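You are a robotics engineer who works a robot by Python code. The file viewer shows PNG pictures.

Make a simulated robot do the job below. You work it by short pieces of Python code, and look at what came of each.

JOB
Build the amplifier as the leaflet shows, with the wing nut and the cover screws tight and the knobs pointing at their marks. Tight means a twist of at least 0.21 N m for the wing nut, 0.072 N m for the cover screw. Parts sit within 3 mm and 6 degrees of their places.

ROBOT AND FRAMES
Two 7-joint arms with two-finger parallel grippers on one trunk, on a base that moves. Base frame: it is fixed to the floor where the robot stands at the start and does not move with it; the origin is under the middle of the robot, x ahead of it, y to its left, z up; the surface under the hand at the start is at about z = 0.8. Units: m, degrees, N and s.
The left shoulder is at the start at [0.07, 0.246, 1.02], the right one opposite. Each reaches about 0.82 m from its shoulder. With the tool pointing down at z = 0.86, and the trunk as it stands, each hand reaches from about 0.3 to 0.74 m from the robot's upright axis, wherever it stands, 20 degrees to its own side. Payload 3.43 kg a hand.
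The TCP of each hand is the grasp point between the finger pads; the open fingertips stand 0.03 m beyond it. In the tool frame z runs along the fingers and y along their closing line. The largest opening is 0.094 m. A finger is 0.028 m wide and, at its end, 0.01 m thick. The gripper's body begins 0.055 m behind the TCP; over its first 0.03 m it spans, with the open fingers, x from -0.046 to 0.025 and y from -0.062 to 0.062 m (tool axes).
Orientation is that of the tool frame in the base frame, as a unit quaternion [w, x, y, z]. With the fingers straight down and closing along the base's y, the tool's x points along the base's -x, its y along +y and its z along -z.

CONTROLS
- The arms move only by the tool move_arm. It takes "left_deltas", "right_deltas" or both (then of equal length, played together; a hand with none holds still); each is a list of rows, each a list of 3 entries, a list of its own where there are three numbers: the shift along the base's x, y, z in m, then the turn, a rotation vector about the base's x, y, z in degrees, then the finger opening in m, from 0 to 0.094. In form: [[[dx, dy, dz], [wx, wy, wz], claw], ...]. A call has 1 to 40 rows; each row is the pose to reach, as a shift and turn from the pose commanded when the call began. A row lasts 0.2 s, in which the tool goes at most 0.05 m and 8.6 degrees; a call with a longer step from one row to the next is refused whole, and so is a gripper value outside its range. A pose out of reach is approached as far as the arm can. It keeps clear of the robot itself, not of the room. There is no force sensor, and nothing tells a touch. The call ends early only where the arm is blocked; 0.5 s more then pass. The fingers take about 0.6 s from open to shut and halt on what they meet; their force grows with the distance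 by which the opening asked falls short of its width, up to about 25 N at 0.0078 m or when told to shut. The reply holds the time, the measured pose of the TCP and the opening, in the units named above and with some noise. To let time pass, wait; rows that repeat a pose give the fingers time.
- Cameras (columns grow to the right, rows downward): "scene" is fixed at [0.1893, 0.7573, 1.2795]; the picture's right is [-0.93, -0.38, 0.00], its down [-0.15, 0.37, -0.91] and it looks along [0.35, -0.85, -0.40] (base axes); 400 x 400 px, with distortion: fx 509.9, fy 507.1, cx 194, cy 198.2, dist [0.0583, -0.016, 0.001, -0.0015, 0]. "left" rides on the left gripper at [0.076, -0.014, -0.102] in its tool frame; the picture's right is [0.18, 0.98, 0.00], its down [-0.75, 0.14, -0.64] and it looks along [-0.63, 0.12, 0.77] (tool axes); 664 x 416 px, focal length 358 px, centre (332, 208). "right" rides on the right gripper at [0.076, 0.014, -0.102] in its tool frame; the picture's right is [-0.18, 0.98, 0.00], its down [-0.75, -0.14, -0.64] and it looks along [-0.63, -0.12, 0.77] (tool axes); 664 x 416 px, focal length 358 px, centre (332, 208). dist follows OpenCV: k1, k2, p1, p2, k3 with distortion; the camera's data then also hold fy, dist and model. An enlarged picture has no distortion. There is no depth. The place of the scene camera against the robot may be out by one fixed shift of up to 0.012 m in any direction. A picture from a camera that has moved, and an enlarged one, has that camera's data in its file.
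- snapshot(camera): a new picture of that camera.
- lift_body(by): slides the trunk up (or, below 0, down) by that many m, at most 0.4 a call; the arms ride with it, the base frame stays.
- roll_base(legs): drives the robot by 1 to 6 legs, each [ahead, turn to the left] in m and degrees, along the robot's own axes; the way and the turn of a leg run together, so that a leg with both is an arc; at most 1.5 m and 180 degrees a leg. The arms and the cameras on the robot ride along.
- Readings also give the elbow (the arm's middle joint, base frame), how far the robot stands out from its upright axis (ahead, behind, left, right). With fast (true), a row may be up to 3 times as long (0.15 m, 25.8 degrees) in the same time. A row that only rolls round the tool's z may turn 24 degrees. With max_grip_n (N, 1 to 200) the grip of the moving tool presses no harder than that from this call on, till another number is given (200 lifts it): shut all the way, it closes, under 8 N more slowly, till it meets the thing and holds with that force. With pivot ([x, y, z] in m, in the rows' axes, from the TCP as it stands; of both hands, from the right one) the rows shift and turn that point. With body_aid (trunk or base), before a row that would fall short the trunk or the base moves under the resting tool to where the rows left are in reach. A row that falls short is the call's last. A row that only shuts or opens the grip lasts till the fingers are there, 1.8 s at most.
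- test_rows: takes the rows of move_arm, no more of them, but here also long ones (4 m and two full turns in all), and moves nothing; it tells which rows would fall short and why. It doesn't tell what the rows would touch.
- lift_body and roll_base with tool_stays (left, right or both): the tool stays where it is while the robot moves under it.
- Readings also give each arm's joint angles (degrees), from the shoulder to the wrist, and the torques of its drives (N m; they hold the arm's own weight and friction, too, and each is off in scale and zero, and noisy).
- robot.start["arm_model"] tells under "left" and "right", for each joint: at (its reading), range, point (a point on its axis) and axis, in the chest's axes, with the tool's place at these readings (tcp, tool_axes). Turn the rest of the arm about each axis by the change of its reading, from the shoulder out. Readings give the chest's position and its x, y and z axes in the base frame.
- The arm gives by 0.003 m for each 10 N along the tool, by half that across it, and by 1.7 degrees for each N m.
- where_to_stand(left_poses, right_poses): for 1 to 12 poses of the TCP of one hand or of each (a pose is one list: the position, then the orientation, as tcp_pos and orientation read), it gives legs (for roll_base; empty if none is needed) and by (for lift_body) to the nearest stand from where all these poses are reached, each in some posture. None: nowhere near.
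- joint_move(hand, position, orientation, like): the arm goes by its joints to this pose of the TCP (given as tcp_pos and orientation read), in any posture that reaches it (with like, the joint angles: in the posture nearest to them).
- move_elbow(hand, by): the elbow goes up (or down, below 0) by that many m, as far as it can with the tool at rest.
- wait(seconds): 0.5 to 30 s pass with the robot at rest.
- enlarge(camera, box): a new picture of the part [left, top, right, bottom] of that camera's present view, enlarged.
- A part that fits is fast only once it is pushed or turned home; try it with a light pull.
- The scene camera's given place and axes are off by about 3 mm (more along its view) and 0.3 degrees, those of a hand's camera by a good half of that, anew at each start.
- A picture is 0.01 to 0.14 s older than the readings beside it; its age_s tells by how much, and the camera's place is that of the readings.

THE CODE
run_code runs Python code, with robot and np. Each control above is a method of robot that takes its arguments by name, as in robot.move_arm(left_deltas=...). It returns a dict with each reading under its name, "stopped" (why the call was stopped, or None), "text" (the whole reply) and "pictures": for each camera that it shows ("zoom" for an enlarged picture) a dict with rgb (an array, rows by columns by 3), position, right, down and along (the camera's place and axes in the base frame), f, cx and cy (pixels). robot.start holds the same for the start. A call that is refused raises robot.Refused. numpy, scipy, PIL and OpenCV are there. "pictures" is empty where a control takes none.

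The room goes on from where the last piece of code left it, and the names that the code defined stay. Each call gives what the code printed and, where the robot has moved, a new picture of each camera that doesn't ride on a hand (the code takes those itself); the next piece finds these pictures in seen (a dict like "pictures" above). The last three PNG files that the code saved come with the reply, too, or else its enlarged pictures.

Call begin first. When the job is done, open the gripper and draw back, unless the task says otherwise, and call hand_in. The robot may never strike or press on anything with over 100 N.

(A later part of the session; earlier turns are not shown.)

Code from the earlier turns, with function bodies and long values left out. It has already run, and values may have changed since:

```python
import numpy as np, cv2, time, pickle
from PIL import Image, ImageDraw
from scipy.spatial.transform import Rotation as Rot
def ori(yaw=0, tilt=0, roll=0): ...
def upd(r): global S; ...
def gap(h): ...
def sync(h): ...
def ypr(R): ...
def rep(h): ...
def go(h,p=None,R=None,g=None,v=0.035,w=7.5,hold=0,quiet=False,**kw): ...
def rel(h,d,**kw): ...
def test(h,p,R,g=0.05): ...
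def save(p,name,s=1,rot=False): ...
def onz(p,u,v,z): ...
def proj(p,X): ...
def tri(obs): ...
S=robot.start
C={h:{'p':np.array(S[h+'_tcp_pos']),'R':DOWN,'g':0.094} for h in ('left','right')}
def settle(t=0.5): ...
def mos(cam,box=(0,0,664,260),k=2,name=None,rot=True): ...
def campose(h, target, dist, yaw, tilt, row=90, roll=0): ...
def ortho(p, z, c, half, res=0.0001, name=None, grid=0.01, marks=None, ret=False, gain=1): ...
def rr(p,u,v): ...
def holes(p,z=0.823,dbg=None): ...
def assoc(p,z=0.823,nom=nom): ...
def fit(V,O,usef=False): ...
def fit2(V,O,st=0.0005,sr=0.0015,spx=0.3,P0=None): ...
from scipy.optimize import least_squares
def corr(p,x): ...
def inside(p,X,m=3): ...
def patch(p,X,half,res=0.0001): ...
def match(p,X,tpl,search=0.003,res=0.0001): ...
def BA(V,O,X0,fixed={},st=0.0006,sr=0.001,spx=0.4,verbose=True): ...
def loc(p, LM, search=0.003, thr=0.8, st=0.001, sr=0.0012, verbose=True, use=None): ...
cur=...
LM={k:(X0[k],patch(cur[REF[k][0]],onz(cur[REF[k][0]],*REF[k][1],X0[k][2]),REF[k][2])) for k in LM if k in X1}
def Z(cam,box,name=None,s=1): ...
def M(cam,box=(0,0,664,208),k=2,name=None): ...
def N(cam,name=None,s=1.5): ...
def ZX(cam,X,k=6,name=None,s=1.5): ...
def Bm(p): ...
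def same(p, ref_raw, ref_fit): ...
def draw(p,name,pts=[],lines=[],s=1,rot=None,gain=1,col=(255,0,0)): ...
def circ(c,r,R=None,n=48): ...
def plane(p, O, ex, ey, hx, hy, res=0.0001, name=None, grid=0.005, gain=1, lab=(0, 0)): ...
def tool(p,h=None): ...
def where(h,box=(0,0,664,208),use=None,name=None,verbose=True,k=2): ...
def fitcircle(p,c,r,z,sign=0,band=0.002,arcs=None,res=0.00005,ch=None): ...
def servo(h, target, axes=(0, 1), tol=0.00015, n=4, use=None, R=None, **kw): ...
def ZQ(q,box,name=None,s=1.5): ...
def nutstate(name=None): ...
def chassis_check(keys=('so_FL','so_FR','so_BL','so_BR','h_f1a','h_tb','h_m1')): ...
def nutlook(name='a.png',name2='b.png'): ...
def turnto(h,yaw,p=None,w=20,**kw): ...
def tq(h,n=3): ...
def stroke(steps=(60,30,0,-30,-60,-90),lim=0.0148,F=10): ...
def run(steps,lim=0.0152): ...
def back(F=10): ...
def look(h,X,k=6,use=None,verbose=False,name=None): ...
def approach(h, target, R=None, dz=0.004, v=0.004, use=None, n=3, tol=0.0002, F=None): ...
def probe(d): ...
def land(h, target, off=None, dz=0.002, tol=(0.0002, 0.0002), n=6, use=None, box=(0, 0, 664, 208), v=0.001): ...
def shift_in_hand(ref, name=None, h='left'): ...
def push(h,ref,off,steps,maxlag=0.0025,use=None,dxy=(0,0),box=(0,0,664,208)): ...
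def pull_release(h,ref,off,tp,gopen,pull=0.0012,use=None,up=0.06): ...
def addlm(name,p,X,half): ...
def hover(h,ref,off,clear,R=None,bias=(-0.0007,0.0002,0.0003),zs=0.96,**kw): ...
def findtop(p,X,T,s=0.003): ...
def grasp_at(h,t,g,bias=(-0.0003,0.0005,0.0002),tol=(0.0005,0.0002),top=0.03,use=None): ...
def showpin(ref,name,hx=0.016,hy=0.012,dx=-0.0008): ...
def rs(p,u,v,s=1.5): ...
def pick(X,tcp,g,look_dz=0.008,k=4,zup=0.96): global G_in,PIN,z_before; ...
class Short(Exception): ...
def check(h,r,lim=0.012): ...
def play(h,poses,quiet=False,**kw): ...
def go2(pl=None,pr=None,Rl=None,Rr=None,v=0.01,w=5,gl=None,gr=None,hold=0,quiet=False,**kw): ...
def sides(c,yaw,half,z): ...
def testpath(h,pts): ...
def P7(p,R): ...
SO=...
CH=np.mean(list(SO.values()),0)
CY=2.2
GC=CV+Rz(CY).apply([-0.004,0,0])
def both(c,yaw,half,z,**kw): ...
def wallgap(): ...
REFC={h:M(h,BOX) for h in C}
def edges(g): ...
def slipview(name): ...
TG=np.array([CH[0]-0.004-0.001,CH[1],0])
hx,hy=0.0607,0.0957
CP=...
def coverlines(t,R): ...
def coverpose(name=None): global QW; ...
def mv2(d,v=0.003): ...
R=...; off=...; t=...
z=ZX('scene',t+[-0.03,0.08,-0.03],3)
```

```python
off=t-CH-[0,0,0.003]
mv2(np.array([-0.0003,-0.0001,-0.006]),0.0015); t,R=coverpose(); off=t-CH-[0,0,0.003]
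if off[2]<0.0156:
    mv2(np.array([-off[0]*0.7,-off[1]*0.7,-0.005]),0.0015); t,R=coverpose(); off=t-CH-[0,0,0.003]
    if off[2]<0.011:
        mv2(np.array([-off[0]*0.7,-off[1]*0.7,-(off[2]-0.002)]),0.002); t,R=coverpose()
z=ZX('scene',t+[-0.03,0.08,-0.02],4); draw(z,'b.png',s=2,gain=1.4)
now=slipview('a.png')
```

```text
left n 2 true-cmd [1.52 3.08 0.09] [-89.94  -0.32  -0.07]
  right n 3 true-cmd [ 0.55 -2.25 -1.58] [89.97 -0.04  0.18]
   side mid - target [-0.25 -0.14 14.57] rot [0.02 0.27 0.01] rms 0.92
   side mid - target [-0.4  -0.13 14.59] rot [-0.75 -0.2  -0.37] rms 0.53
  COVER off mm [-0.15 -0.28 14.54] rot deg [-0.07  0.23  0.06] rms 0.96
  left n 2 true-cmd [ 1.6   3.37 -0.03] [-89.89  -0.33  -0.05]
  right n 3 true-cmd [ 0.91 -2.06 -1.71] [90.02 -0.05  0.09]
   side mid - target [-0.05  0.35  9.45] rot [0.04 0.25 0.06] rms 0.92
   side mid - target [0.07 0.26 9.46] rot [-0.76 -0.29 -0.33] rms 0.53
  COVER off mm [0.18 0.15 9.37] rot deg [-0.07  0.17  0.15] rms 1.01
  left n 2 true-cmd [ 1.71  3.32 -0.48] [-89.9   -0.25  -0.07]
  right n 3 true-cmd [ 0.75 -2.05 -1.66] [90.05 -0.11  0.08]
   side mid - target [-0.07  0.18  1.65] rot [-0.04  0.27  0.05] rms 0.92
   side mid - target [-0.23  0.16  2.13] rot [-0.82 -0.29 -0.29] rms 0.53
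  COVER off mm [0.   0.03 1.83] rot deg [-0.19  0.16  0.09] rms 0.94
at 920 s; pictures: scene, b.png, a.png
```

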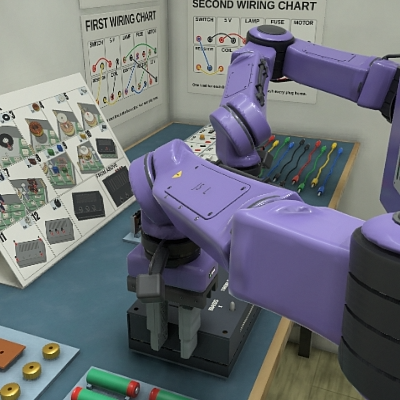

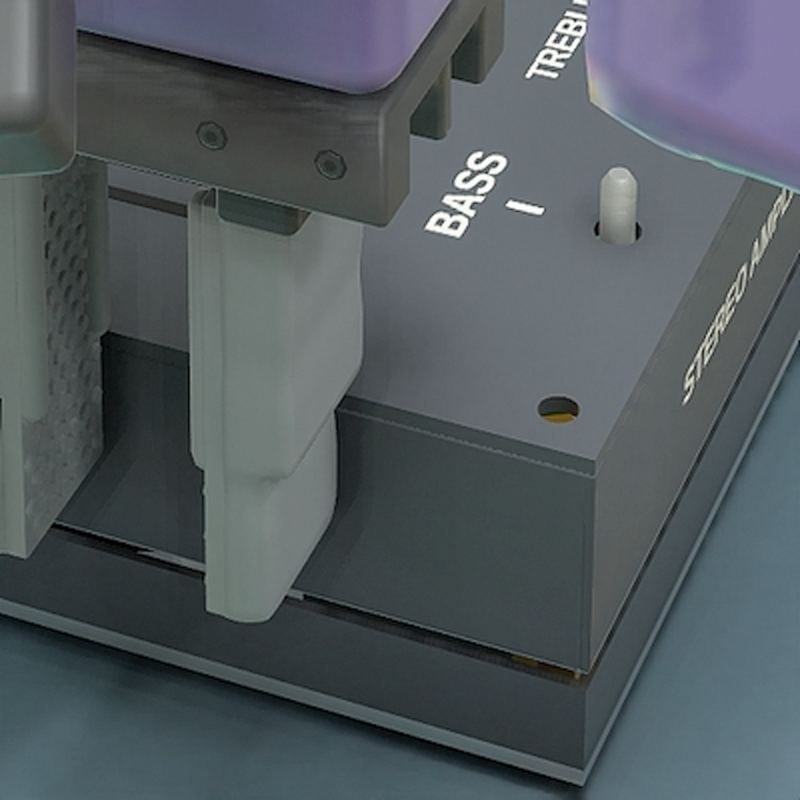

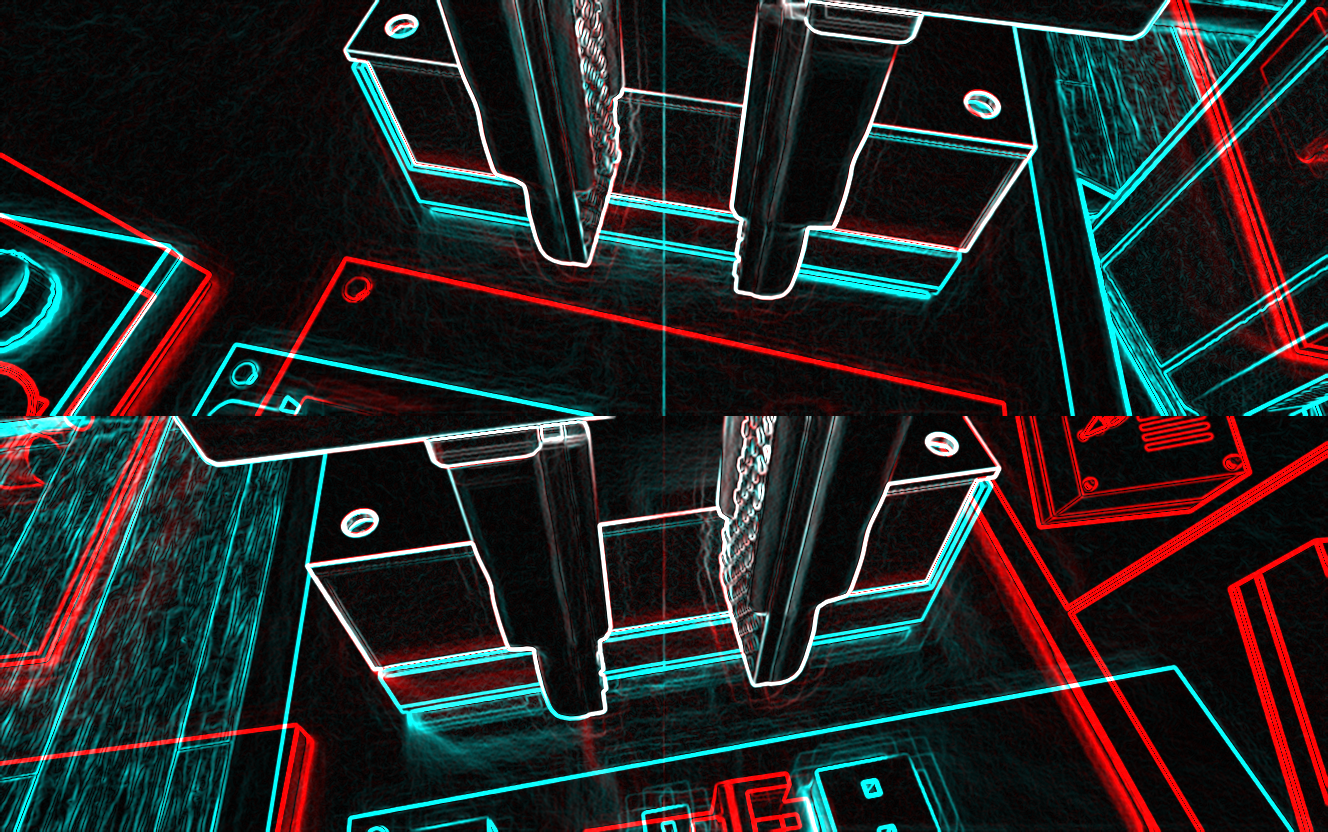

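```python
mv2(np.array([0,0,-0.0025]),0.001); t,R=coverpose()
mv2(np.array([0,0,-0.0015]),0.001); t,R=coverpose()
z=ZX('scene',t+[-0.03,0.08,-0.02],4); draw(z,'b.png',s=2,gain=1.4)
```

```text
left n 2 true-cmd [ 1.44  3.78 -0.15] [-89.92  -0.32   0.04]
  right n 3 true-cmd [ 0.54 -1.63 -1.45] [90.01 -0.08 -0.02]
   side mid - target [-0.33  0.65 -0.53] rot [0.03 0.16 0.02] rms 0.92
   side mid - target [-0.42  0.58 -0.14] rot [-0.79 -0.4  -0.33] rms 0.53
  COVER off mm [-0.22  0.49 -0.42] rot deg [-0.16  0.06  0.1 ] rms 0.97
  left n 2 true-cmd [1.27 3.8  1.32] [-89.87  -0.24   0.04]
  right n 3 true-cmd [ 0.58 -1.64  0.04] [90.07  0.01 -0.03]
   side mid - target [-0.49  0.67 -0.55] rot [-0.05  0.16  0.08] rms 0.92
   side mid - target [-0.39  0.59 -0.14] rot [-0.7  -0.4  -0.28] rms 0.53
  COVER off mm [-0.28  0.5  -0.41] rot deg [-0.17  0.05  0.15] rms 0.94
at 922 s; pictures: scene, b.png
```

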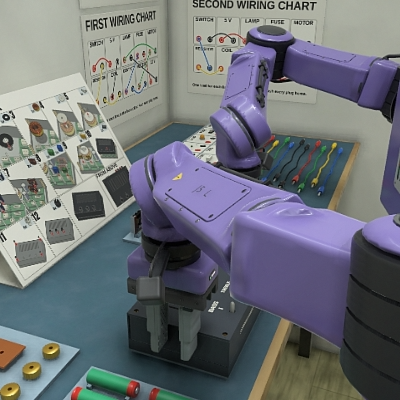

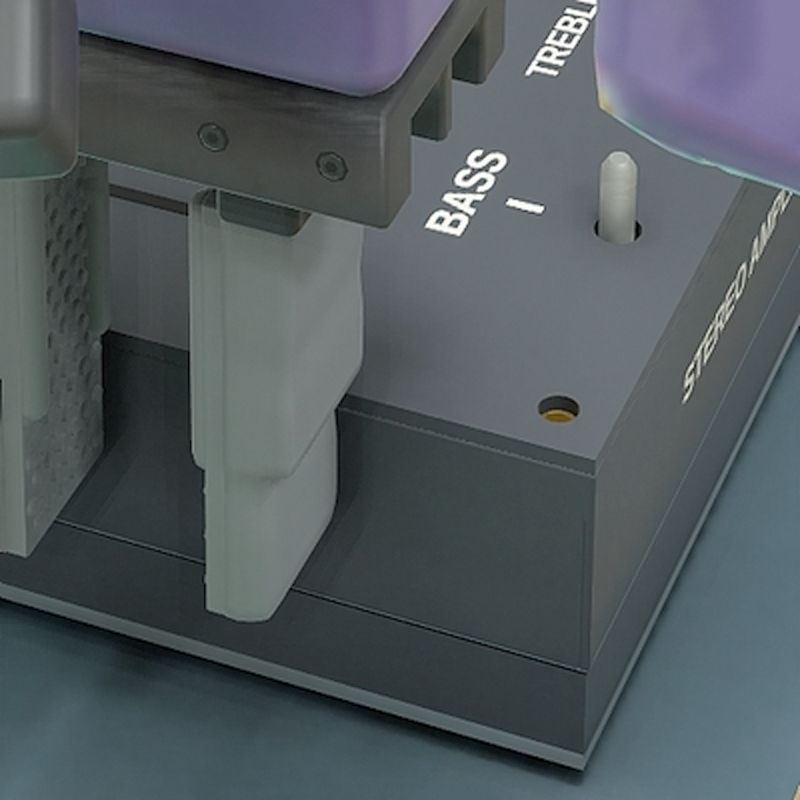

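```python
go2(C['left']['p']+[0,0.002,0.0008],C['right']['p']+[0,-0.0025,0.0008],v=0.0006,quiet=True)
go2(C['left']['p']+[0,0.006,0],C['right']['p']+[0,-0.006,0],v=0.0015,quiet=True)
go2(C['left']['p']+[0,0.005,0.09],C['right']['p']+[0,-0.005,0.09],v=0.015,quiet=True)
for k in list(LM):
    if k[:2] in ('p_','so','h_','a_') or k=='bolt': LM.pop(k)
go('right',[0.45,-0.12,1.02],ori(60,0),g=0.05)
def holeview(h,name,keys):
    q,tp,tR=where(h); ims=[]
    for k in keys:
        X=SO[k]; zz=same(ZX(h,X,6),q['raw'],q)
        ims.append(np.vstack([ortho(zz,0.8648,X,0.008,0.00004,grid=0.005,gain=1.6,marks=[(X[0],X[1],0.00315)]),ortho(zz,0.8618,X,0.008,0.00004,grid=0.005,gain=1.6,marks=[(X[0],X[1],0.002)])]))
    Image.fromarray(np.hstack(ims)).save(name); return q
p,R=campose('left',[0.409,0.29,0.865],0.20,-100,-22,row=90); print(p,test('left',p,R,0.094)[:200])
go('left',p,R,g=0.094); settle()
q=holeview('left','a.png',['BL','FL']); save(q,'b.png',1,True)
```

```text
right t=928.6 p [ 0.4506 -0.1183  1.0177] ytr [59.75  0.3  -0.17] gap 0.0505 err mm [ 0.6  1.7 -2.3] deg [ 0.17 -0.3  -0.25] stopped: None
[0.4034 0.2557 0.9415] every row is in reach
left t=930.8 p [0.4049 0.2549 0.941 ] ytr [-100.02  -21.92   -0.12] gap 0.0936 err mm [ 1.5 -0.8 -0.5] deg [-0.06  0.13  0.02] stopped: None
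loc n=4/4 med 0.06 px dpos mm [-0.61  0.53 -0.46] deg [ 0.01 -0.   -0.02]
 true tcp [0.4057 0.2545 0.9413] -cmd mm [ 2.28 -1.16 -0.14] ytr [-99.92 -21.84  -0.1 ]
at 931 s; pictures: scene, a.png, b.png
```

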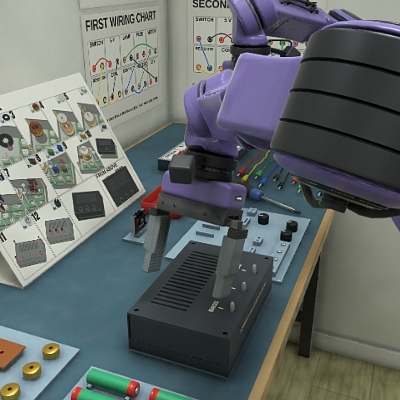

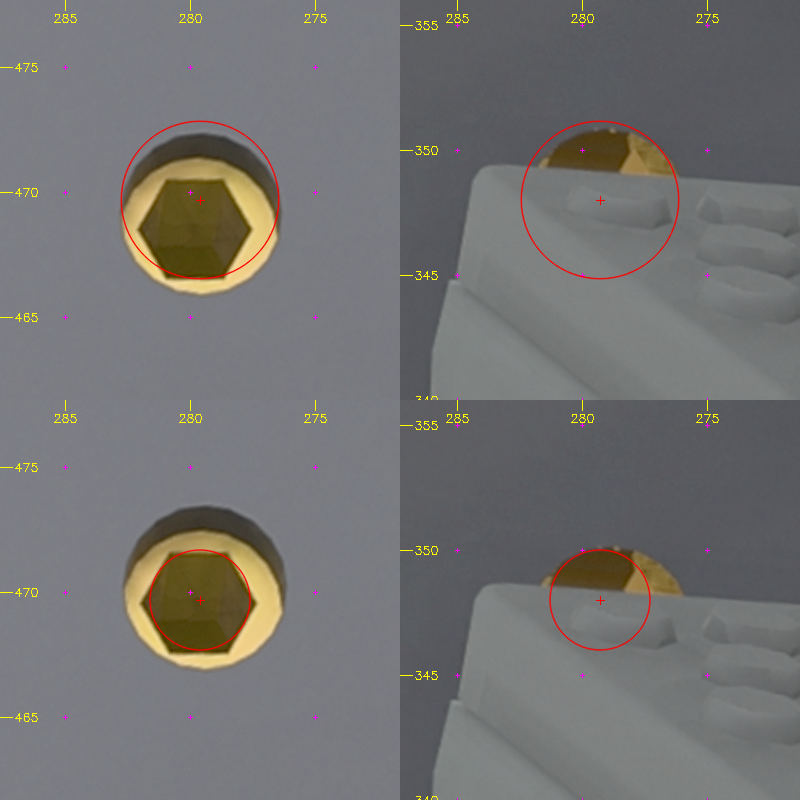

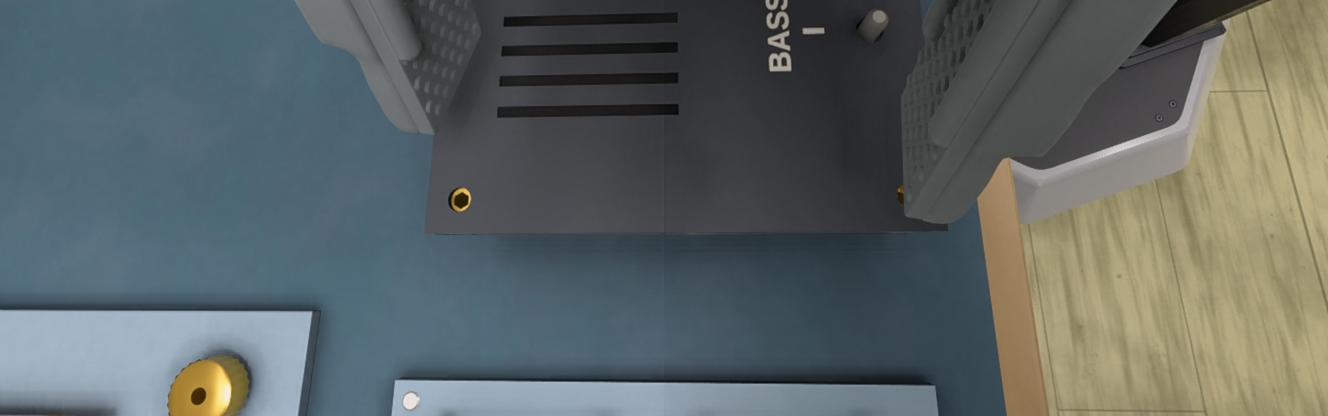

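```python
go('left',[0.43,0.26,1.04],ori(-20,0),g=0.03); go('right',[0.47,-0.20,1.08],ori(40,0),g=0.094)
r=upd(robot.roll_base(legs=[[-0.04,0.0],[0.0,-18.0]])); print(r['stopped'],S['robot x, y, heading'],S['chest position'])
settle(); sync('left'); sync('right')
for h in C: C[h]['R']=ori(ypr(C[h]['R'])[0],0); rep(h)
go('right',[0.38,-0.36,1.10],ori(20,0))
for p,y in (([0.352,-0.051,0.846],0),([0.36,-0.134,0.845],0),([0.348,0.088,0.895],90),([0.348,0.088,0.895],-90),([0.348,0.279,0.895],90),([0.348,0.279,0.895],-90)):
    print(p,y,testpath('left',[(np.array(p)+[0,0,0.08],ori(0,0)),(p,ori(y,0))]))
```

```text
left t=934.0 p [0.4314 0.2598 1.0424] ytr [-20.04   0.09   0.13] gap 0.0304 err mm [ 1.4 -0.2  2.4] deg [ 0.09 -0.13 -0.04] stopped: None
right t=935.3 p [ 0.4691 -0.199   1.0806] ytr [39.99  0.69 -0.13] gap 0.0938 err mm [-0.9  1.   0.6] deg [ 0.34 -0.61 -0.01] stopped: None
None [-0.0039, -0.0018, -0.0] [-0.0057, -0.0027, 1.0694]
left t=938.0 p [0.451  0.1126 1.0409] ytr [-37.81  -0.     0.  ] gap 0.0304 err mm [0. 0. 0.] deg [0. 0. 0.] stopped: None
right t=938.0 p [ 0.3482 -0.334   1.0812] ytr [22.26  0.34 -0.07] gap 0.0938 err mm [0. 0. 0.] deg [ 0.07 -0.34 -0.  ] stopped: None
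right t=939.0 p [ 0.3783 -0.3587  1.0983] ytr [20.28  0.13  0.09] gap 0.0938 err mm [-1.7  1.3 -1.7] deg [ 0.13 -0.09  0.28] stopped: None
[0.352, -0.051, 0.846] 0 (7, 'every row is in reach')
[0.36, -0.134, 0.845] 0 (8, 'every row is in reach')
[0.348, 0.088, 0.895] 90 (16, 'every row is in reach')
[0.348, 0.088, 0.895] -90 (16, 'every row is in reach')
[0.348, 0.279, 0.895] 90 (16, 'every row is in reach')
[0.348, 0.279, 0.895] -90 (16, 'every row is in reach')
at 939 s; pictures: scene
```

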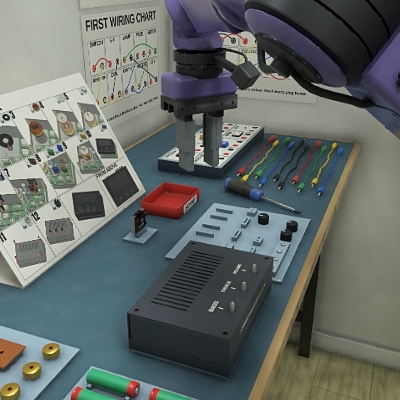

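```python
VK=[]
for y,t,d,TT in [(-10,-12,0.27,[0.405,0.184,0.865]),(-10,10,0.27,[0.40,0.12,0.865]),(-10,5,0.27,[0.42,0.25,0.865]),(75,-10,0.27,[0.41,0.10,0.865]),(-100,-10,0.27,[0.41,0.25,0.865])]:
    p,R=campose('left',TT,d,y,t); go('left',p,R,g=0.094,quiet=True); settle()
    q,tp,tR=where('left'); VK.append(q)
ortho(VK[0],0.8648,(0.409,0.184),(0.075,0.11),0.0002,'a.png',gain=1.5)
go('left',[0.37,0.05,0.97],ori(0,0),g=0.02,quiet=True); go('left',[0.352,0.005,0.875],quiet=True); settle()
q,zs,tp,tR=look('left',[0.352,0.005,0.818],6,verbose=True,name='b.png')
ortho(q,0.8202,(0.352,-0.008),(0.02,0.06),0.0001,'c.png',grid=0.005)
```

```text
loc n=8/8 med 0.09 px dpos mm [-0.69  0.07 -0.77] deg [-0.03  0.06 -0.09]
 true tcp [0.4124 0.1789 1.0153] -cmd mm [-1.47  0.74  0.01] ytr [ -9.97 -11.93   0.25]
loc n=11/11 med 0.13 px dpos mm [-0.58 -0.34 -0.37] deg [-0.    0.13  0.  ]
 true tcp [0.3515 0.1254 1.0079] -cmd mm [-1.19  1.36 -0.08] ytr [-9.77  9.81 -0.2 ]
loc n=5/5 med 0.16 px dpos mm [ 0.02 -0.64  0.2 ] deg [-0.01 -0.01 -0.04]
 true tcp [0.3835 0.253  1.011 ] -cmd mm [-1.67  1.19 -0.52] ytr [-9.96  5.01  0.14]
loc n=2/2 med 0.06 px dpos mm [-0.64  0.32  0.37] deg [-0.01  0.02 -0.  ]
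 true tcp [0.4146 0.1042 1.0167] -cmd mm [-0.61  1.01  1.12] ytr [75.13 -9.86 -0.06]
loc n=2/2 med 0.23 px dpos mm [-0.62  0.76  0.21] deg [ 0.   -0.03  0.02]
 true tcp [0.4048 0.2483 1.0162] -cmd mm [-0.23  1.96  0.7 ] ytr [-99.95  -9.89  -0.19]
loc n=3/3 med 0.13 px dpos mm [0.68 1.47 0.05] deg [-0.02  0.02 -0.01]
 true tcp [0.3509 0.0066 0.876 ] -cmd mm [-1.1   1.62  0.96] ytr [ 0.09 -0.03 -0.14]
at 960 s; pictures: scene, a.png, b.png, c.png
```

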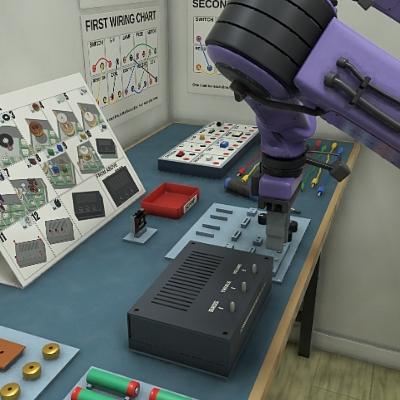

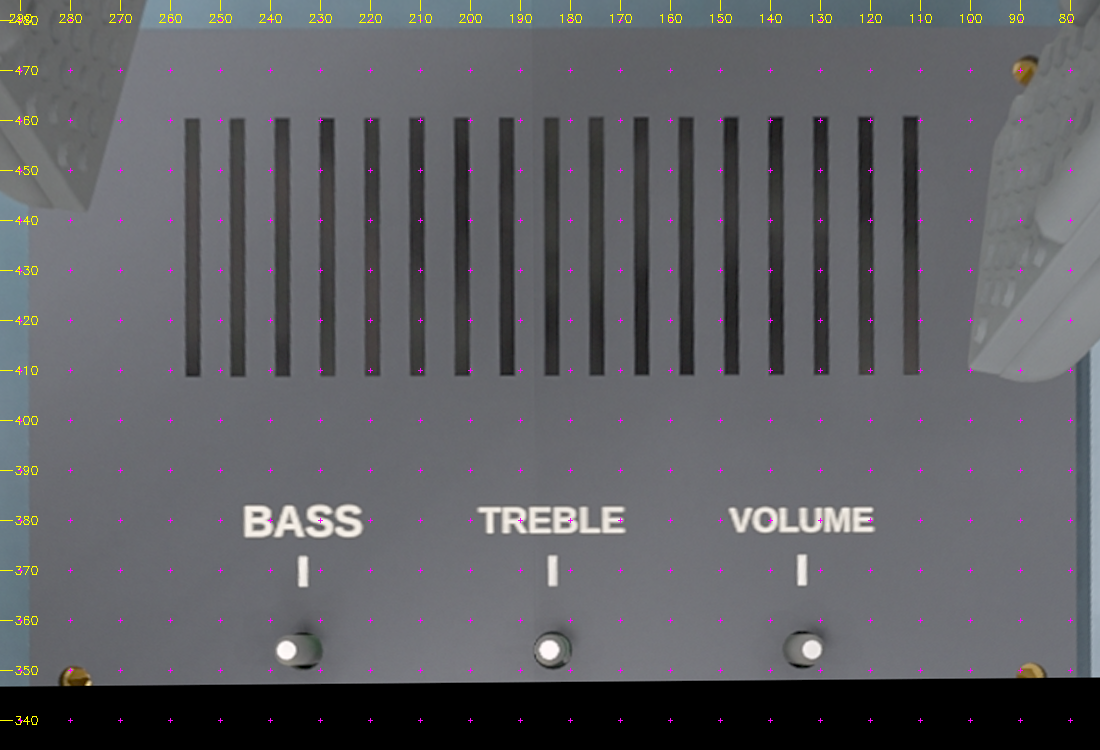

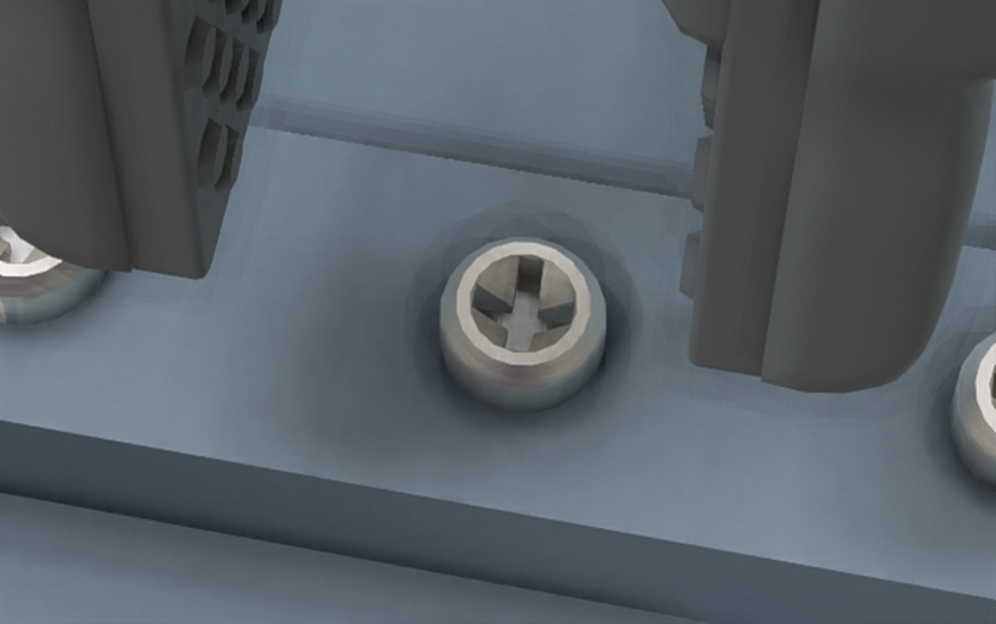

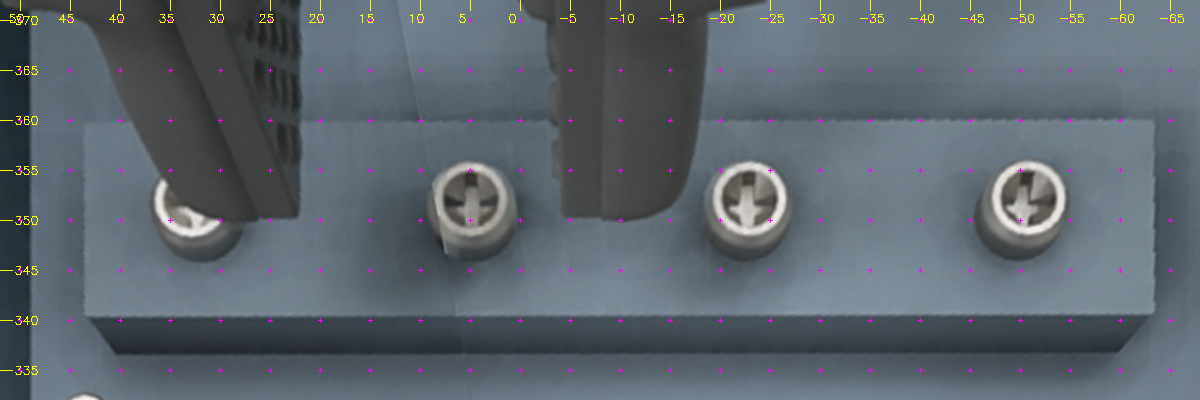

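```python
DK={}
for i,y in enumerate((0.2335,0.1836,0.1337)): DK['c_mk%d'%i]=((0.370,y),(0.0045,0.003))
for i,y in enumerate((0.2415,0.2255,0.195,0.1725,0.145,0.1225)): DK['c_tx%d'%i]=((0.380,y),(0.0045,0.0045))
for i,y in enumerate((0.2557,0.2287,0.2017,0.1657,0.1387,0.1117)):
    DK['c_sf%d'%i]=((0.409,y),(0.003,0.0035)); DK['c_sr%d'%i]=((0.4606,y),(0.003,0.0035))
REFK={k:proj(VK[0],[x,y,0.8648]) for k,((x,y),hf) in DK.items()}
XK={k:np.array([x,y,0.8648]) for k,((x,y),hf) in DK.items()}
curK=list(VK); rawK=[q['raw'] for q in VK]
for it in range(2):
    L2=dict(LM)
    for k in DK:
        X=onz(curK[0],*REFK[k],XK[k][2]); L2[k]=(X,patch(curK[0],X,DK[k][1]))
    OB=[]
    for p in curK:
        o={}
        for k,(X,t) in L2.items():
            uv,sc=match(p,X,t,0.0015)
            if sc>0.85: o[k]=uv
        OB.append(o)
    curK,X1=BA(rawK,OB,{k:L2[k][0] for k in DK},fixed={k:LM[k][0] for k in LM},verbose=(it==1),st=0.001)
    XK.update({k:X1[k] for k in DK if k in X1})
print({k:(np.round(XK[k],4).tolist(),sum(k in o for o in OB)) for k in DK})
for k in DK:
    LM[k]=(XK[k],patch(curK[0],onz(curK[0],*REFK[k],XK[k][2]),DK[k][1]))
ZC=np.median([XK[k][2] for k in DK]); print('cover top',ZC)
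qs=q
for y in (0.0328,0.005,-0.0228,-0.0506):
    ob=[]
    for p in (qs,cur[13],cur[14],cur[15],cur[16]):
        if not inside(p,[0.352,y,0.82],15): continue
        try: c,r,e=fitcircle(p,(0.352,y),0.003,0.8200,1,band=0.0008)
        except Exception as ex: continue
        if abs(r-0.003)<0.0003 and e<0.08: ob.append((p,*proj(p,c)))
    if len(ob)>1: print(y,*tri(ob))
for pt in ([0.3405,0.0435],[0.3405,-0.0633]):
    print(proj(cur[13],onz(qs,*proj(qs,[*pt,0.8202]),0.8155)))
print(tri([(qs,*proj(qs,[0.3405,-0.0633,0.8202])),rr(cur[13],736.5,310.5),rr(cur[15],812.5,195.5)[:1]+rr(cur[15],862,195.5)[1:]]))
```

```text
BA med px 0.040537378233040045 max 2.089261865726712
   0 29 [ 0.07 -0.85  0.33] [-0.01  0.06 -0.09]
   1 31 [-0.24 -0.69 -0.13] [-0.    0.11 -0.  ]
   2 25 [-0.72  0.12  0.04] [ 0.   -0.02 -0.04]
   3 14 [0.75 0.32 0.05] [-0.01  0.01  0.03]
   4 16 [-0.71 -0.59 -0.28] [ 0.   -0.03  0.03]
{'c_mk0': ([0.37, 0.2335, 0.865], 4), 'c_mk1': ([0.37, 0.1836, 0.8649], 5), 'c_mk2': ([0.37, 0.1337, 0.8649], 4), 'c_tx0': ([0.38, 0.2415, 0.865], 4), 'c_tx1': ([0.38, 0.2255, 0.865], 4), 'c_tx2': ([0.38, 0.195, 0.8649], 5), 'c_tx3': ([0.38, 0.1725, 0.8649], 5), 'c_tx4': ([0.38, 0.145, 0.865], 4), 'c_tx5': ([0.38, 0.1226, 0.865], 4), 'c_sf0': ([0.409, 0.2558, 0.8648], 4), 'c_sr0': ([0.4607, 0.2559, 0.8646], 4), 'c_sf1': ([0.409, 0.2288, 0.8648], 4), 'c_sr1': ([0.4607, 0.2288, 0.8646], 3), 'c_sf2': ([0.409, 0.2017, 0.8648], 4), 'c_sr2': ([0.4607, 0.2018, 0.8647], 4), 'c_sf3': ([0.409, 0.1657, 0.8648], 5), 'c_sr3': ([0.4607, 0.1658, 0.8647], 5), 'c_sf4': ([0.409, 0.1388, 0.8648], 4), 'c_sr4': ([0.4606, 0.1387, 0.8648], 3), 'c_sf5': ([0.4091, 0.1117, 0.8647], 4), 'c_sr5': ([0.4606, 0.1117, 0.8648], 3)}
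cover top 0.8648060421109625
0.0328 [0.3523 0.0329 0.8198] [0.0768 0.0575 0.1132 0.0577]
0.005 [0.3523 0.005  0.8199] [0.0457 0.0297 0.0619 0.0188]
-0.0228 [ 0.3523 -0.023   0.8198] [0.0191 0.0521 0.0843 0.0228 0.059 ]
-0.0506 [ 0.3524 -0.051   0.8198] [0.0313 0.0711 0.0676 0.0328 0.0505]
[883.7618 107.4464]
[591.3439 105.0551]
(array([ 0.3423, -0.0648,  0.8161]), array([0.1059, 0.2392, 0.1448]))
at 960 s; pictures: none, as the robot has not moved
```

```python
SCR=[np.array([0.3523,y,0.8198]) for y in (0.0329,0.005,-0.023,-0.051)]
TS=[]
for i,X in enumerate(SCR):
    if inside(qs,X) and i>0: addlm('t_s%d'%i,qs,X,0.004)
addlm('t_s0',cur[13],SCR[0],0.004)
addlm('t_rl0',qs,[0.3423,-0.0648,0.8161],0.003); 
addlm('t_rl1',qs,onz(qs,*proj(qs,[0.3405,0.0435,0.8202]),0.8161),0.003)
addlm('t_rl2',qs,onz(qs,*proj(qs,[0.360,-0.0633,0.8202]),0.8161),0.003)
BIAS=np.array([-0.001,0.0013,0.0004])
LM.pop('t_s0')
go('left',SCR[0]+[0,0,0.055]-BIAS,g=0.015,quiet=True)
q,tp,tR=grasp_at('left',[SCR[0][0],SCR[0][1],0.8478],0.015,bias=BIAS,tol=(0.0004,0.0003),top=0.015)
q,tp,tR=push('left',SCR[0],[0,0,0.03],[0.0012,0.0012,0.0012],maxlag=0.0016)
zz=same(ZX('left',SCR[0],6,'a.png'),q['raw'],q); save(q,'b.png',1,True)
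```

```text
land n=5 off mm [-0.12 -0.08 -0.59] ytr [ 0.08 -0.14 -0.09]
  push n=5 pin-ref mm [-0.02  0.66 -3.36] true-cmd [-0.99  2.02  0.24] ytr [ 0.12 -0.06 -0.12] gap 0.0157 tq [12.05, 2.61, 6.42, -1.19] 
  push n=5 pin-ref mm [-0.05  0.53 -3.37] true-cmd [-1.08  1.85  1.43] ytr [ 0.1   0.05 -0.05] gap 0.0157 tq [10.9, 1.8, 6.04, -0.28] 
  push n=5 pin-ref mm [-0.05  0.47 -3.39] true-cmd [-1.08  1.78  2.61] ytr [ 0.09  0.06 -0.01] gap 0.0156 tq [10.04, 1.71, 5.35, -0.24]
at 968 s; pictures: scene, a.png, b.png
```

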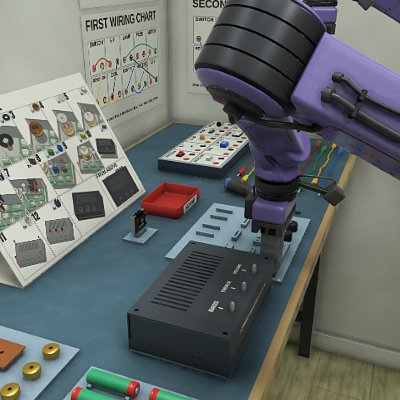

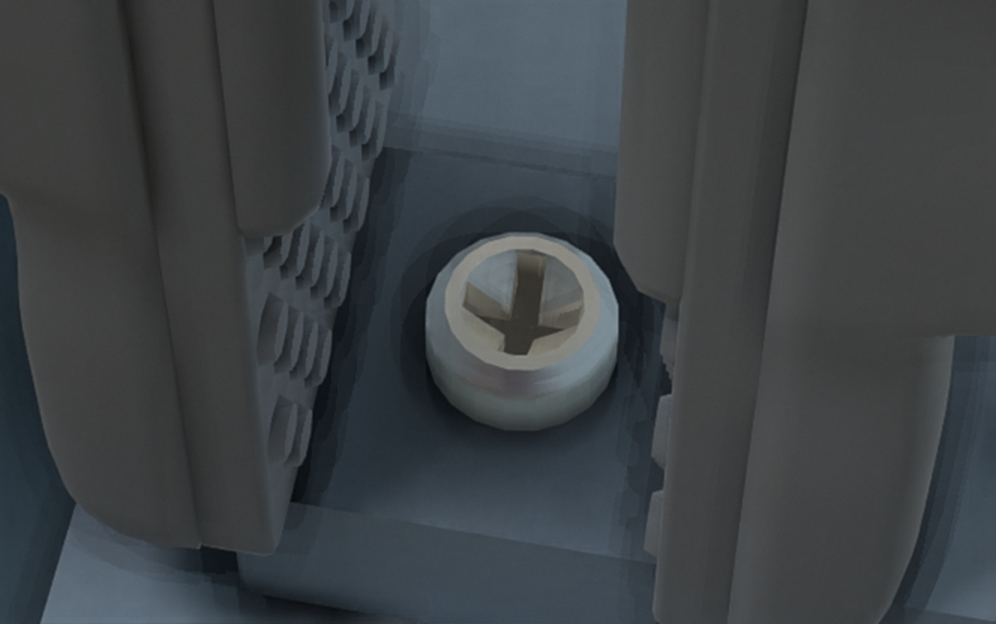

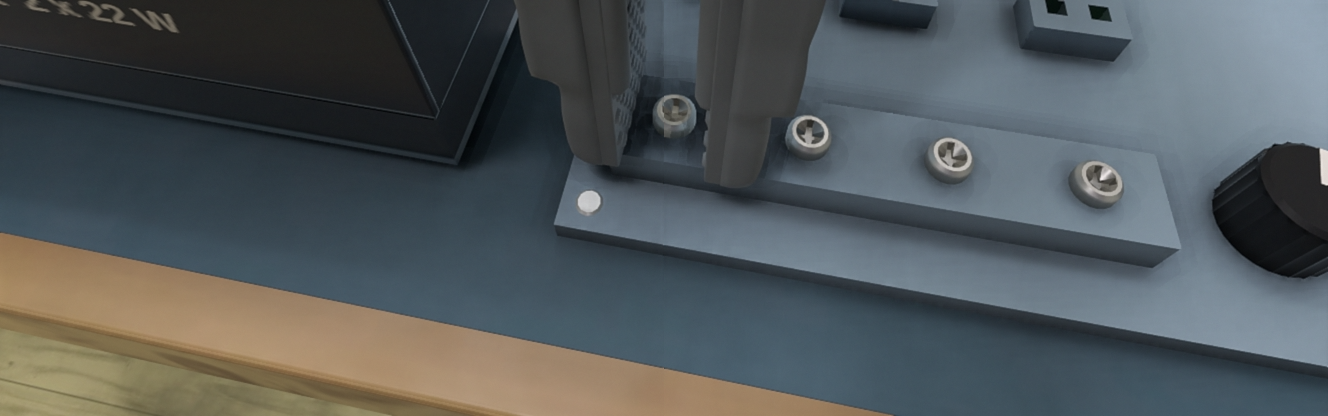

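```python
rel('left',[0,-0.0004,0.0022],v=0.001,quiet=True); settle()
q,tp,tR=where('left'); print((tp-SCR[0])*1000)
go('left',g=0.0,max_grip_n=20,quiet=True); settle(); print(gap('left'))
q,zz,tp,tR=look('left',SCR[0],6,verbose=True,name='a.png')
c,r,e=fitcircle(zz,SCR[0],0.003,0.8198,1,band=0.0008,arcs=[(-50,50),(130,230)]); print(c,r,e)
G_in=zz; HEAD=tR.inv().apply(c-tp); print(HEAD)
rel('left',[0,0,0.012],v=0.002,quiet=True); rel('left',[0,0,0.04],v=0.01,quiet=True); settle()
shift_in_hand(G_in,'b.png')
go('left',[0.37,0.03,1.0],quiet=True)
pp,R=campose('right',[0.37,0.03,0.965],0.24,80,62,row=90); print(pp,test('right',pp,R,0.094))
```

```text
loc n=5/5 med 0.19 px dpos mm [0.12 1.15 0.59] deg [-0.01  0.01  0.02]
 true tcp [0.3514 0.0329 0.8464] -cmd mm [-1.87  1.71  0.4 ] ytr [ 0.1  -0.09 -0.18]
[-0.8722  0.0095 26.5992]
0.0079
loc n=5/5 med 0.18 px dpos mm [0.12 1.07 0.59] deg [-0.01  0.01  0.02]
 true tcp [0.3516 0.0328 0.8465] -cmd mm [-1.74  1.61  0.47] ytr [ 0.12 -0.12 -0.16]
[0.3529 0.0326 0.8198] 0.0024809507783883273 0.05321137495009403
[-0.0014 -0.0002  0.0267]
[ 0.3484 -0.08    1.0122] every row is in reach
at 975 s; pictures: scene, a.png, b.png
```

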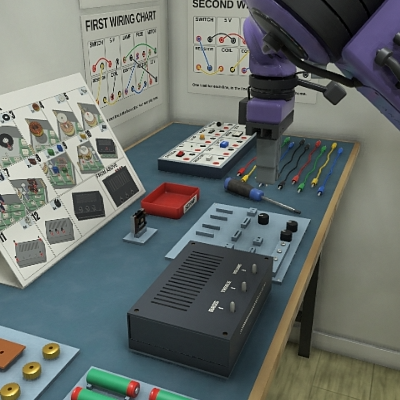

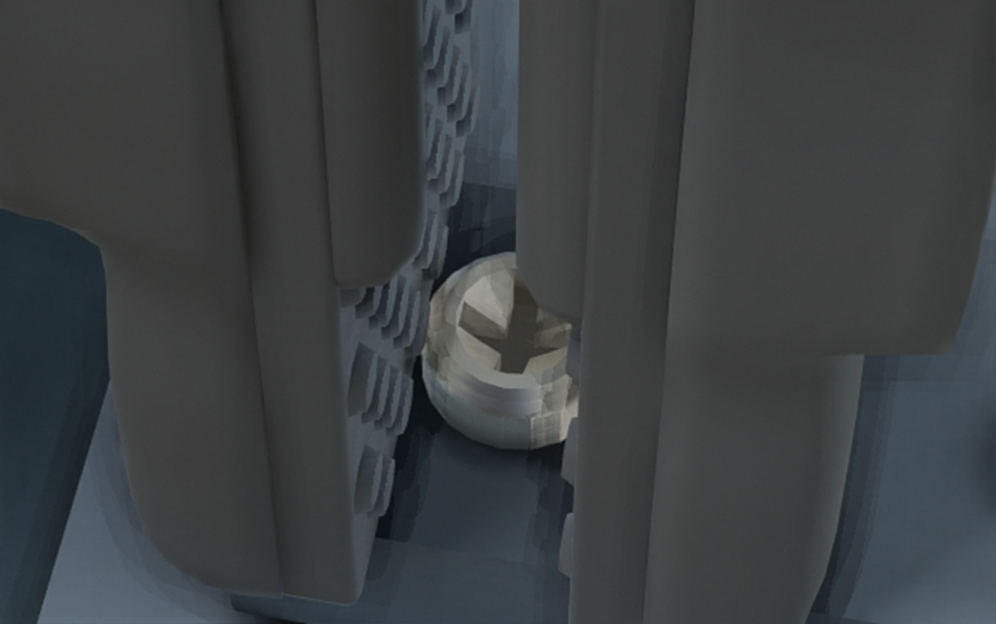

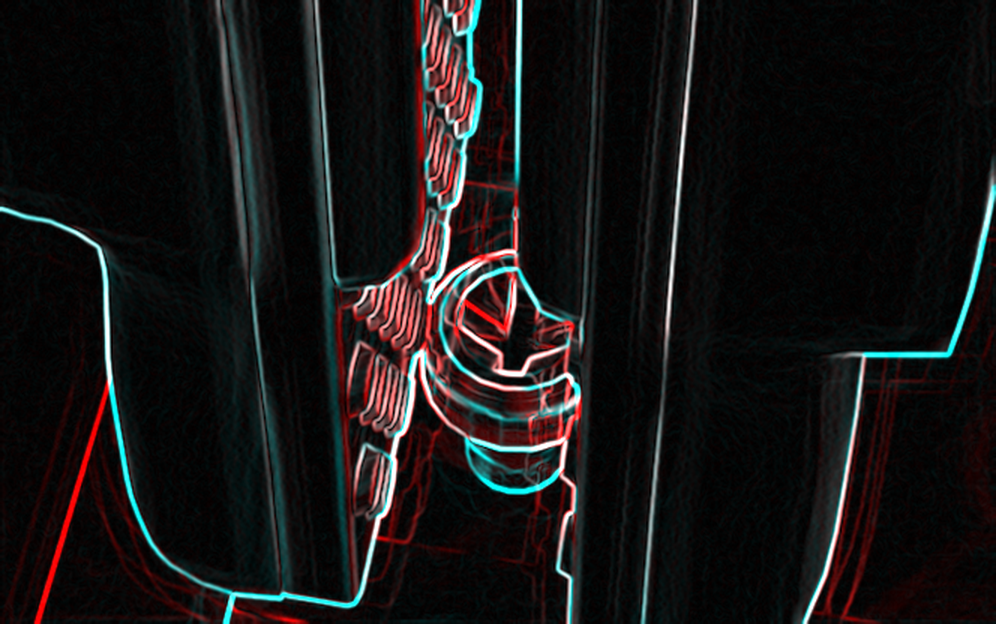

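```python
HEAD=tR.inv().apply(SCR[0]-tp); HEAD[1]=0; print(HEAD)
go('right',[0.36,-0.22,1.06],ori(60,35),quiet=True); go('right',pp,R); settle()
tp2,tR2=tool(N('left'))
z=ZX('right',tp2-[0,0,0.033],6)
plane(z,tp2-[0,0,0.033],(1,0,0),(0,0,1),0.02,0.014,0.00004,'b.png',lab=(0,-33),gain=1.4)
go('right',[0.36,-0.30,1.08],ori(40,30),quiet=True)
```

```text
[-0.0008  0.      0.0267]
right t=979.1 p [ 0.3473 -0.0795  1.0101] ytr [80.13 62.25 -0.3 ] gap 0.0938 err mm [-1.1  0.5 -2.1] deg [ 0.22 -0.18 -0.13] stopped: None
!! right stopped: None err mm 220.2 deg 48.7
t: 980.4
left_tcp_pos: [0.3688, 0.0319, 1.0011]
left_orientation: [-0.001, 0.0, 1.0, -0.001]
left_finger_gap: 0.0079
left_joint angles: [136.2, 24.9, 66.8, 114.1, -25.3, -89.0, 101.1]
left_joint torques: [11.25, 2.94, 6.28, -3.72, -0.01, -0.22, 0.03]
left_elbow: [0.2614, 0.3404, 1.2577]
right_tcp_pos: [0.3497, -0.0901, 1.0144]
right_orientation: [0.39, -0.543, 0.67, 0.323]
right_finger_gap: 0.0938
Traceback (most recent call last):
  File "code117", line 7, in <module>
    go('right',[0.36,-0.30,1.08],ori(40,30),quiet=True)
    ~~^^^^^^^^^^^^^^^^^^^^^^^^^^^^^^^^^^^^^^^^^^^^^^^^^
Short: right
at 980 s; pictures: scene, b.png
```

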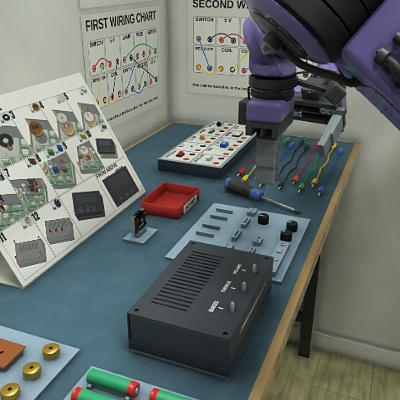

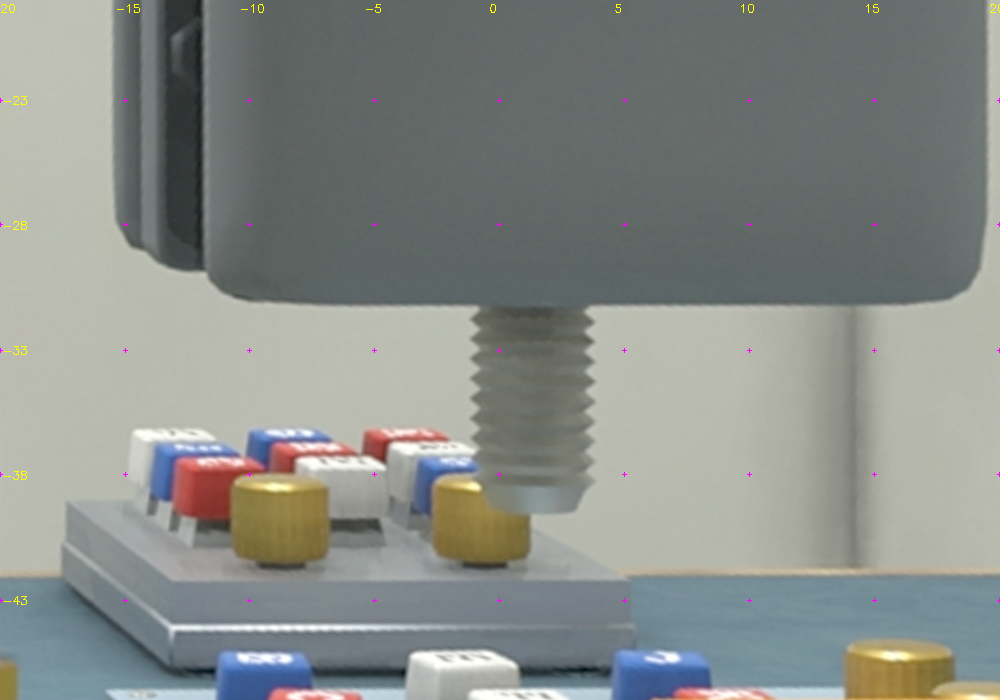

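```python
import inspect
print(S['text'][:2500])
for h in C: print(h,C[h]['p'],ypr(C[h]['R']),C[h]['g'],C[h].get('yaw'))
t=open('helpers.py').read(); print(len(t))
```

```text
t: 980.4
left_tcp_pos: [0.3688, 0.0319, 1.0011]
left_orientation: [-0.001, 0.0, 1.0, -0.001]
left_finger_gap: 0.0079
left_joint angles: [136.2, 24.9, 66.8, 114.1, -25.3, -89.0, 101.1]
left_joint torques: [11.25, 2.94, 6.28, -3.72, -0.01, -0.22, 0.03]
left_elbow: [0.2614, 0.3404, 1.2577]
right_tcp_pos: [0.3497, -0.0901, 1.0144]
right_orientation: [0.39, -0.543, 0.67, 0.323]
right_finger_gap: 0.0938
right_joint angles: [126.8, 81.9, 61.3, 143.7, -42.2, -40.0, -22.0]
right_joint torques: [9.68, -3.09, 7.85, -0.61, 0.45, 0.94, -0.01]
right_elbow: [0.1271, -0.5334, 1.098]
right hand out of reach, approached as far as the arm can: row 1 (row 1: joint 4 at its end (1 is at the shoulder); short by 0.022 m and 5.0 degrees)
right joints allow a turn about the tool's z of: [220.0, -150.0]
trunk travel left (down, up): [-0.65, 0.19]
robot x, y, heading: [-0.0038, -0.0018, -0.0]
stands out: [0.428, 0.272, 0.412, 0.597]
chest position: [-0.0052, -0.0006, 1.0696]
chest axes: [[1.0, 0.0033, -0.0003], [-0.0033, 1.0, -0.0001], [0.0003, 0.0001, 1.0]]
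left [0.37 0.03 1.  ] [ 0. -0.  0.] 0.0 -90
right [ 0.3497 -0.0901  1.0144] [77.4054 60.8353  1.0909] 0.094 None
20020
at 980 s; pictures: none, as the robot has not moved
```

```python
for pts in ([((0.40,-0.14,1.0),ori(70,55)),((0.44,-0.30,1.02),ori(40,30)),((0.42,-0.38,1.08),ori(20,0))],
            [((0.42,-0.15,1.02),ori(60,40)),((0.44,-0.30,1.05),ori(30,10)),((0.42,-0.38,1.08),ori(20,0))]):
    print(testpath('right',[(np.array(p),R) for p,R in pts]))
p=N('scene','a.png',2)
```

```text
(12, 'every row is in reach')
(12, 'every row is in reach')
at 980 s; pictures: scene, a.png
```

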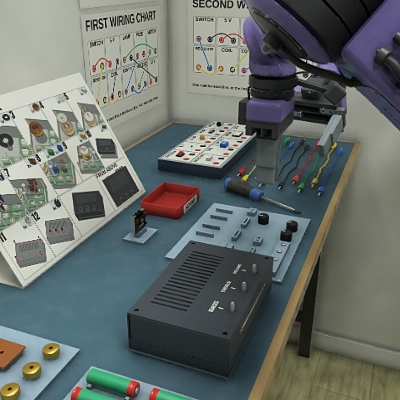

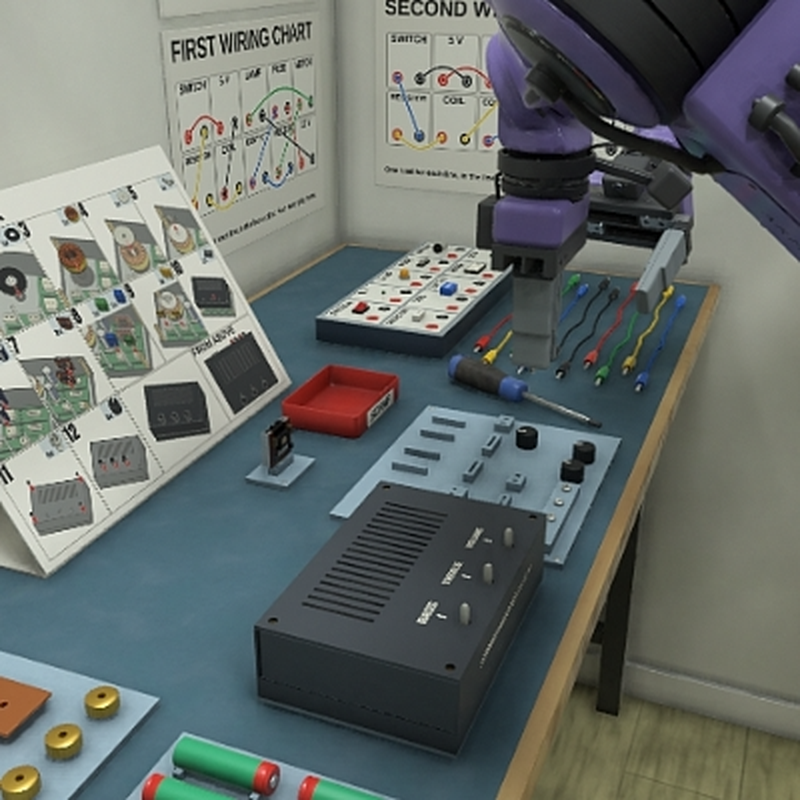

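```python
for p,R in [((0.40,-0.14,1.0),ori(70,55)),((0.44,-0.30,1.02),ori(40,30)),((0.42,-0.38,1.08),ori(20,0))]:
    go('right',p,R)
print(t[19500:])
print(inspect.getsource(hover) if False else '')
print(SO, BIAS, HEAD, [k for k in LM])
```

```text
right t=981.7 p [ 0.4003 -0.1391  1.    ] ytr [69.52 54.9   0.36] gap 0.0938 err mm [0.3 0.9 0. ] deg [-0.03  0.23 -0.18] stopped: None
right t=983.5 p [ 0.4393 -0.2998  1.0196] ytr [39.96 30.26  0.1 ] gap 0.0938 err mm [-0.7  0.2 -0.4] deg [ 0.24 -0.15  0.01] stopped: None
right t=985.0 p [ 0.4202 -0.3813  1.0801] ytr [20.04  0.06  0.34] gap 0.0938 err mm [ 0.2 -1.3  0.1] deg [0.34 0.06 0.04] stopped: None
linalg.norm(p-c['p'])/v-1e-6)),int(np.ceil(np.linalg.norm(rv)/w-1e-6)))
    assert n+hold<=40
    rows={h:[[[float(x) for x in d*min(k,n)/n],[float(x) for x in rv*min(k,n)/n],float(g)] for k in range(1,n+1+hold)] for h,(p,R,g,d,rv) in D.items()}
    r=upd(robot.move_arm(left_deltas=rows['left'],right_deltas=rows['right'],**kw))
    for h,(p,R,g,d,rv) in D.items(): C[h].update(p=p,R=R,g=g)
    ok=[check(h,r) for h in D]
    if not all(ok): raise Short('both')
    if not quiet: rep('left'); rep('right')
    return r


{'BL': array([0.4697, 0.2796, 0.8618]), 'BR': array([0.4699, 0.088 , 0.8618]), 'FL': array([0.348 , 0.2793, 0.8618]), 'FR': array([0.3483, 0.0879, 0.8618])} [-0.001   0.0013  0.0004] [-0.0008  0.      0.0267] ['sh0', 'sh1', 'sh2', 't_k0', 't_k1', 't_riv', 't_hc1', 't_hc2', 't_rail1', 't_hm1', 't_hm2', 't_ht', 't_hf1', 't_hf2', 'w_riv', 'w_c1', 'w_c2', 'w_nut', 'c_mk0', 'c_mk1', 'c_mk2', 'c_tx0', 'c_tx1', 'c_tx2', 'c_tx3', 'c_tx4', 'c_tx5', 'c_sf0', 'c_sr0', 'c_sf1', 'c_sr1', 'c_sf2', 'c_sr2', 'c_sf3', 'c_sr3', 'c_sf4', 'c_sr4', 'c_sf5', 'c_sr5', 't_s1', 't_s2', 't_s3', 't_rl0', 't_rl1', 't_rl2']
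at 985 s; pictures: scene
```

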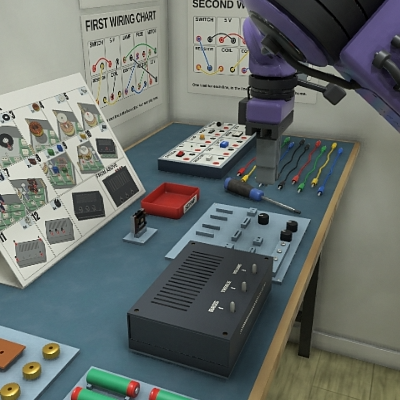

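```python
z=Z('scene',[5,210,72,277],'a.png',2)
z=Z('scene',[40,195,107,262],'b.png',2)
z=Z('scene',[85,150,152,217],'c.png',2)
import os; print(sorted(os.listdir('.')))
```

```text
['.link', '.mark', '.new', '.shown', 'a.png', 'b.png', 'c.png', 'helpers.py', 'l.png', 'l1.png', 'l2.png', 'left.png', 'model.pkl', 'model2.pkl', 'now.json', 'pics', 'printed.txt', 'r.png', 'right.png', 'z.png', 'z1.png', 'z2.png', 'z3.png']
at 985 s; pictures: a.png, b.png, c.png
```

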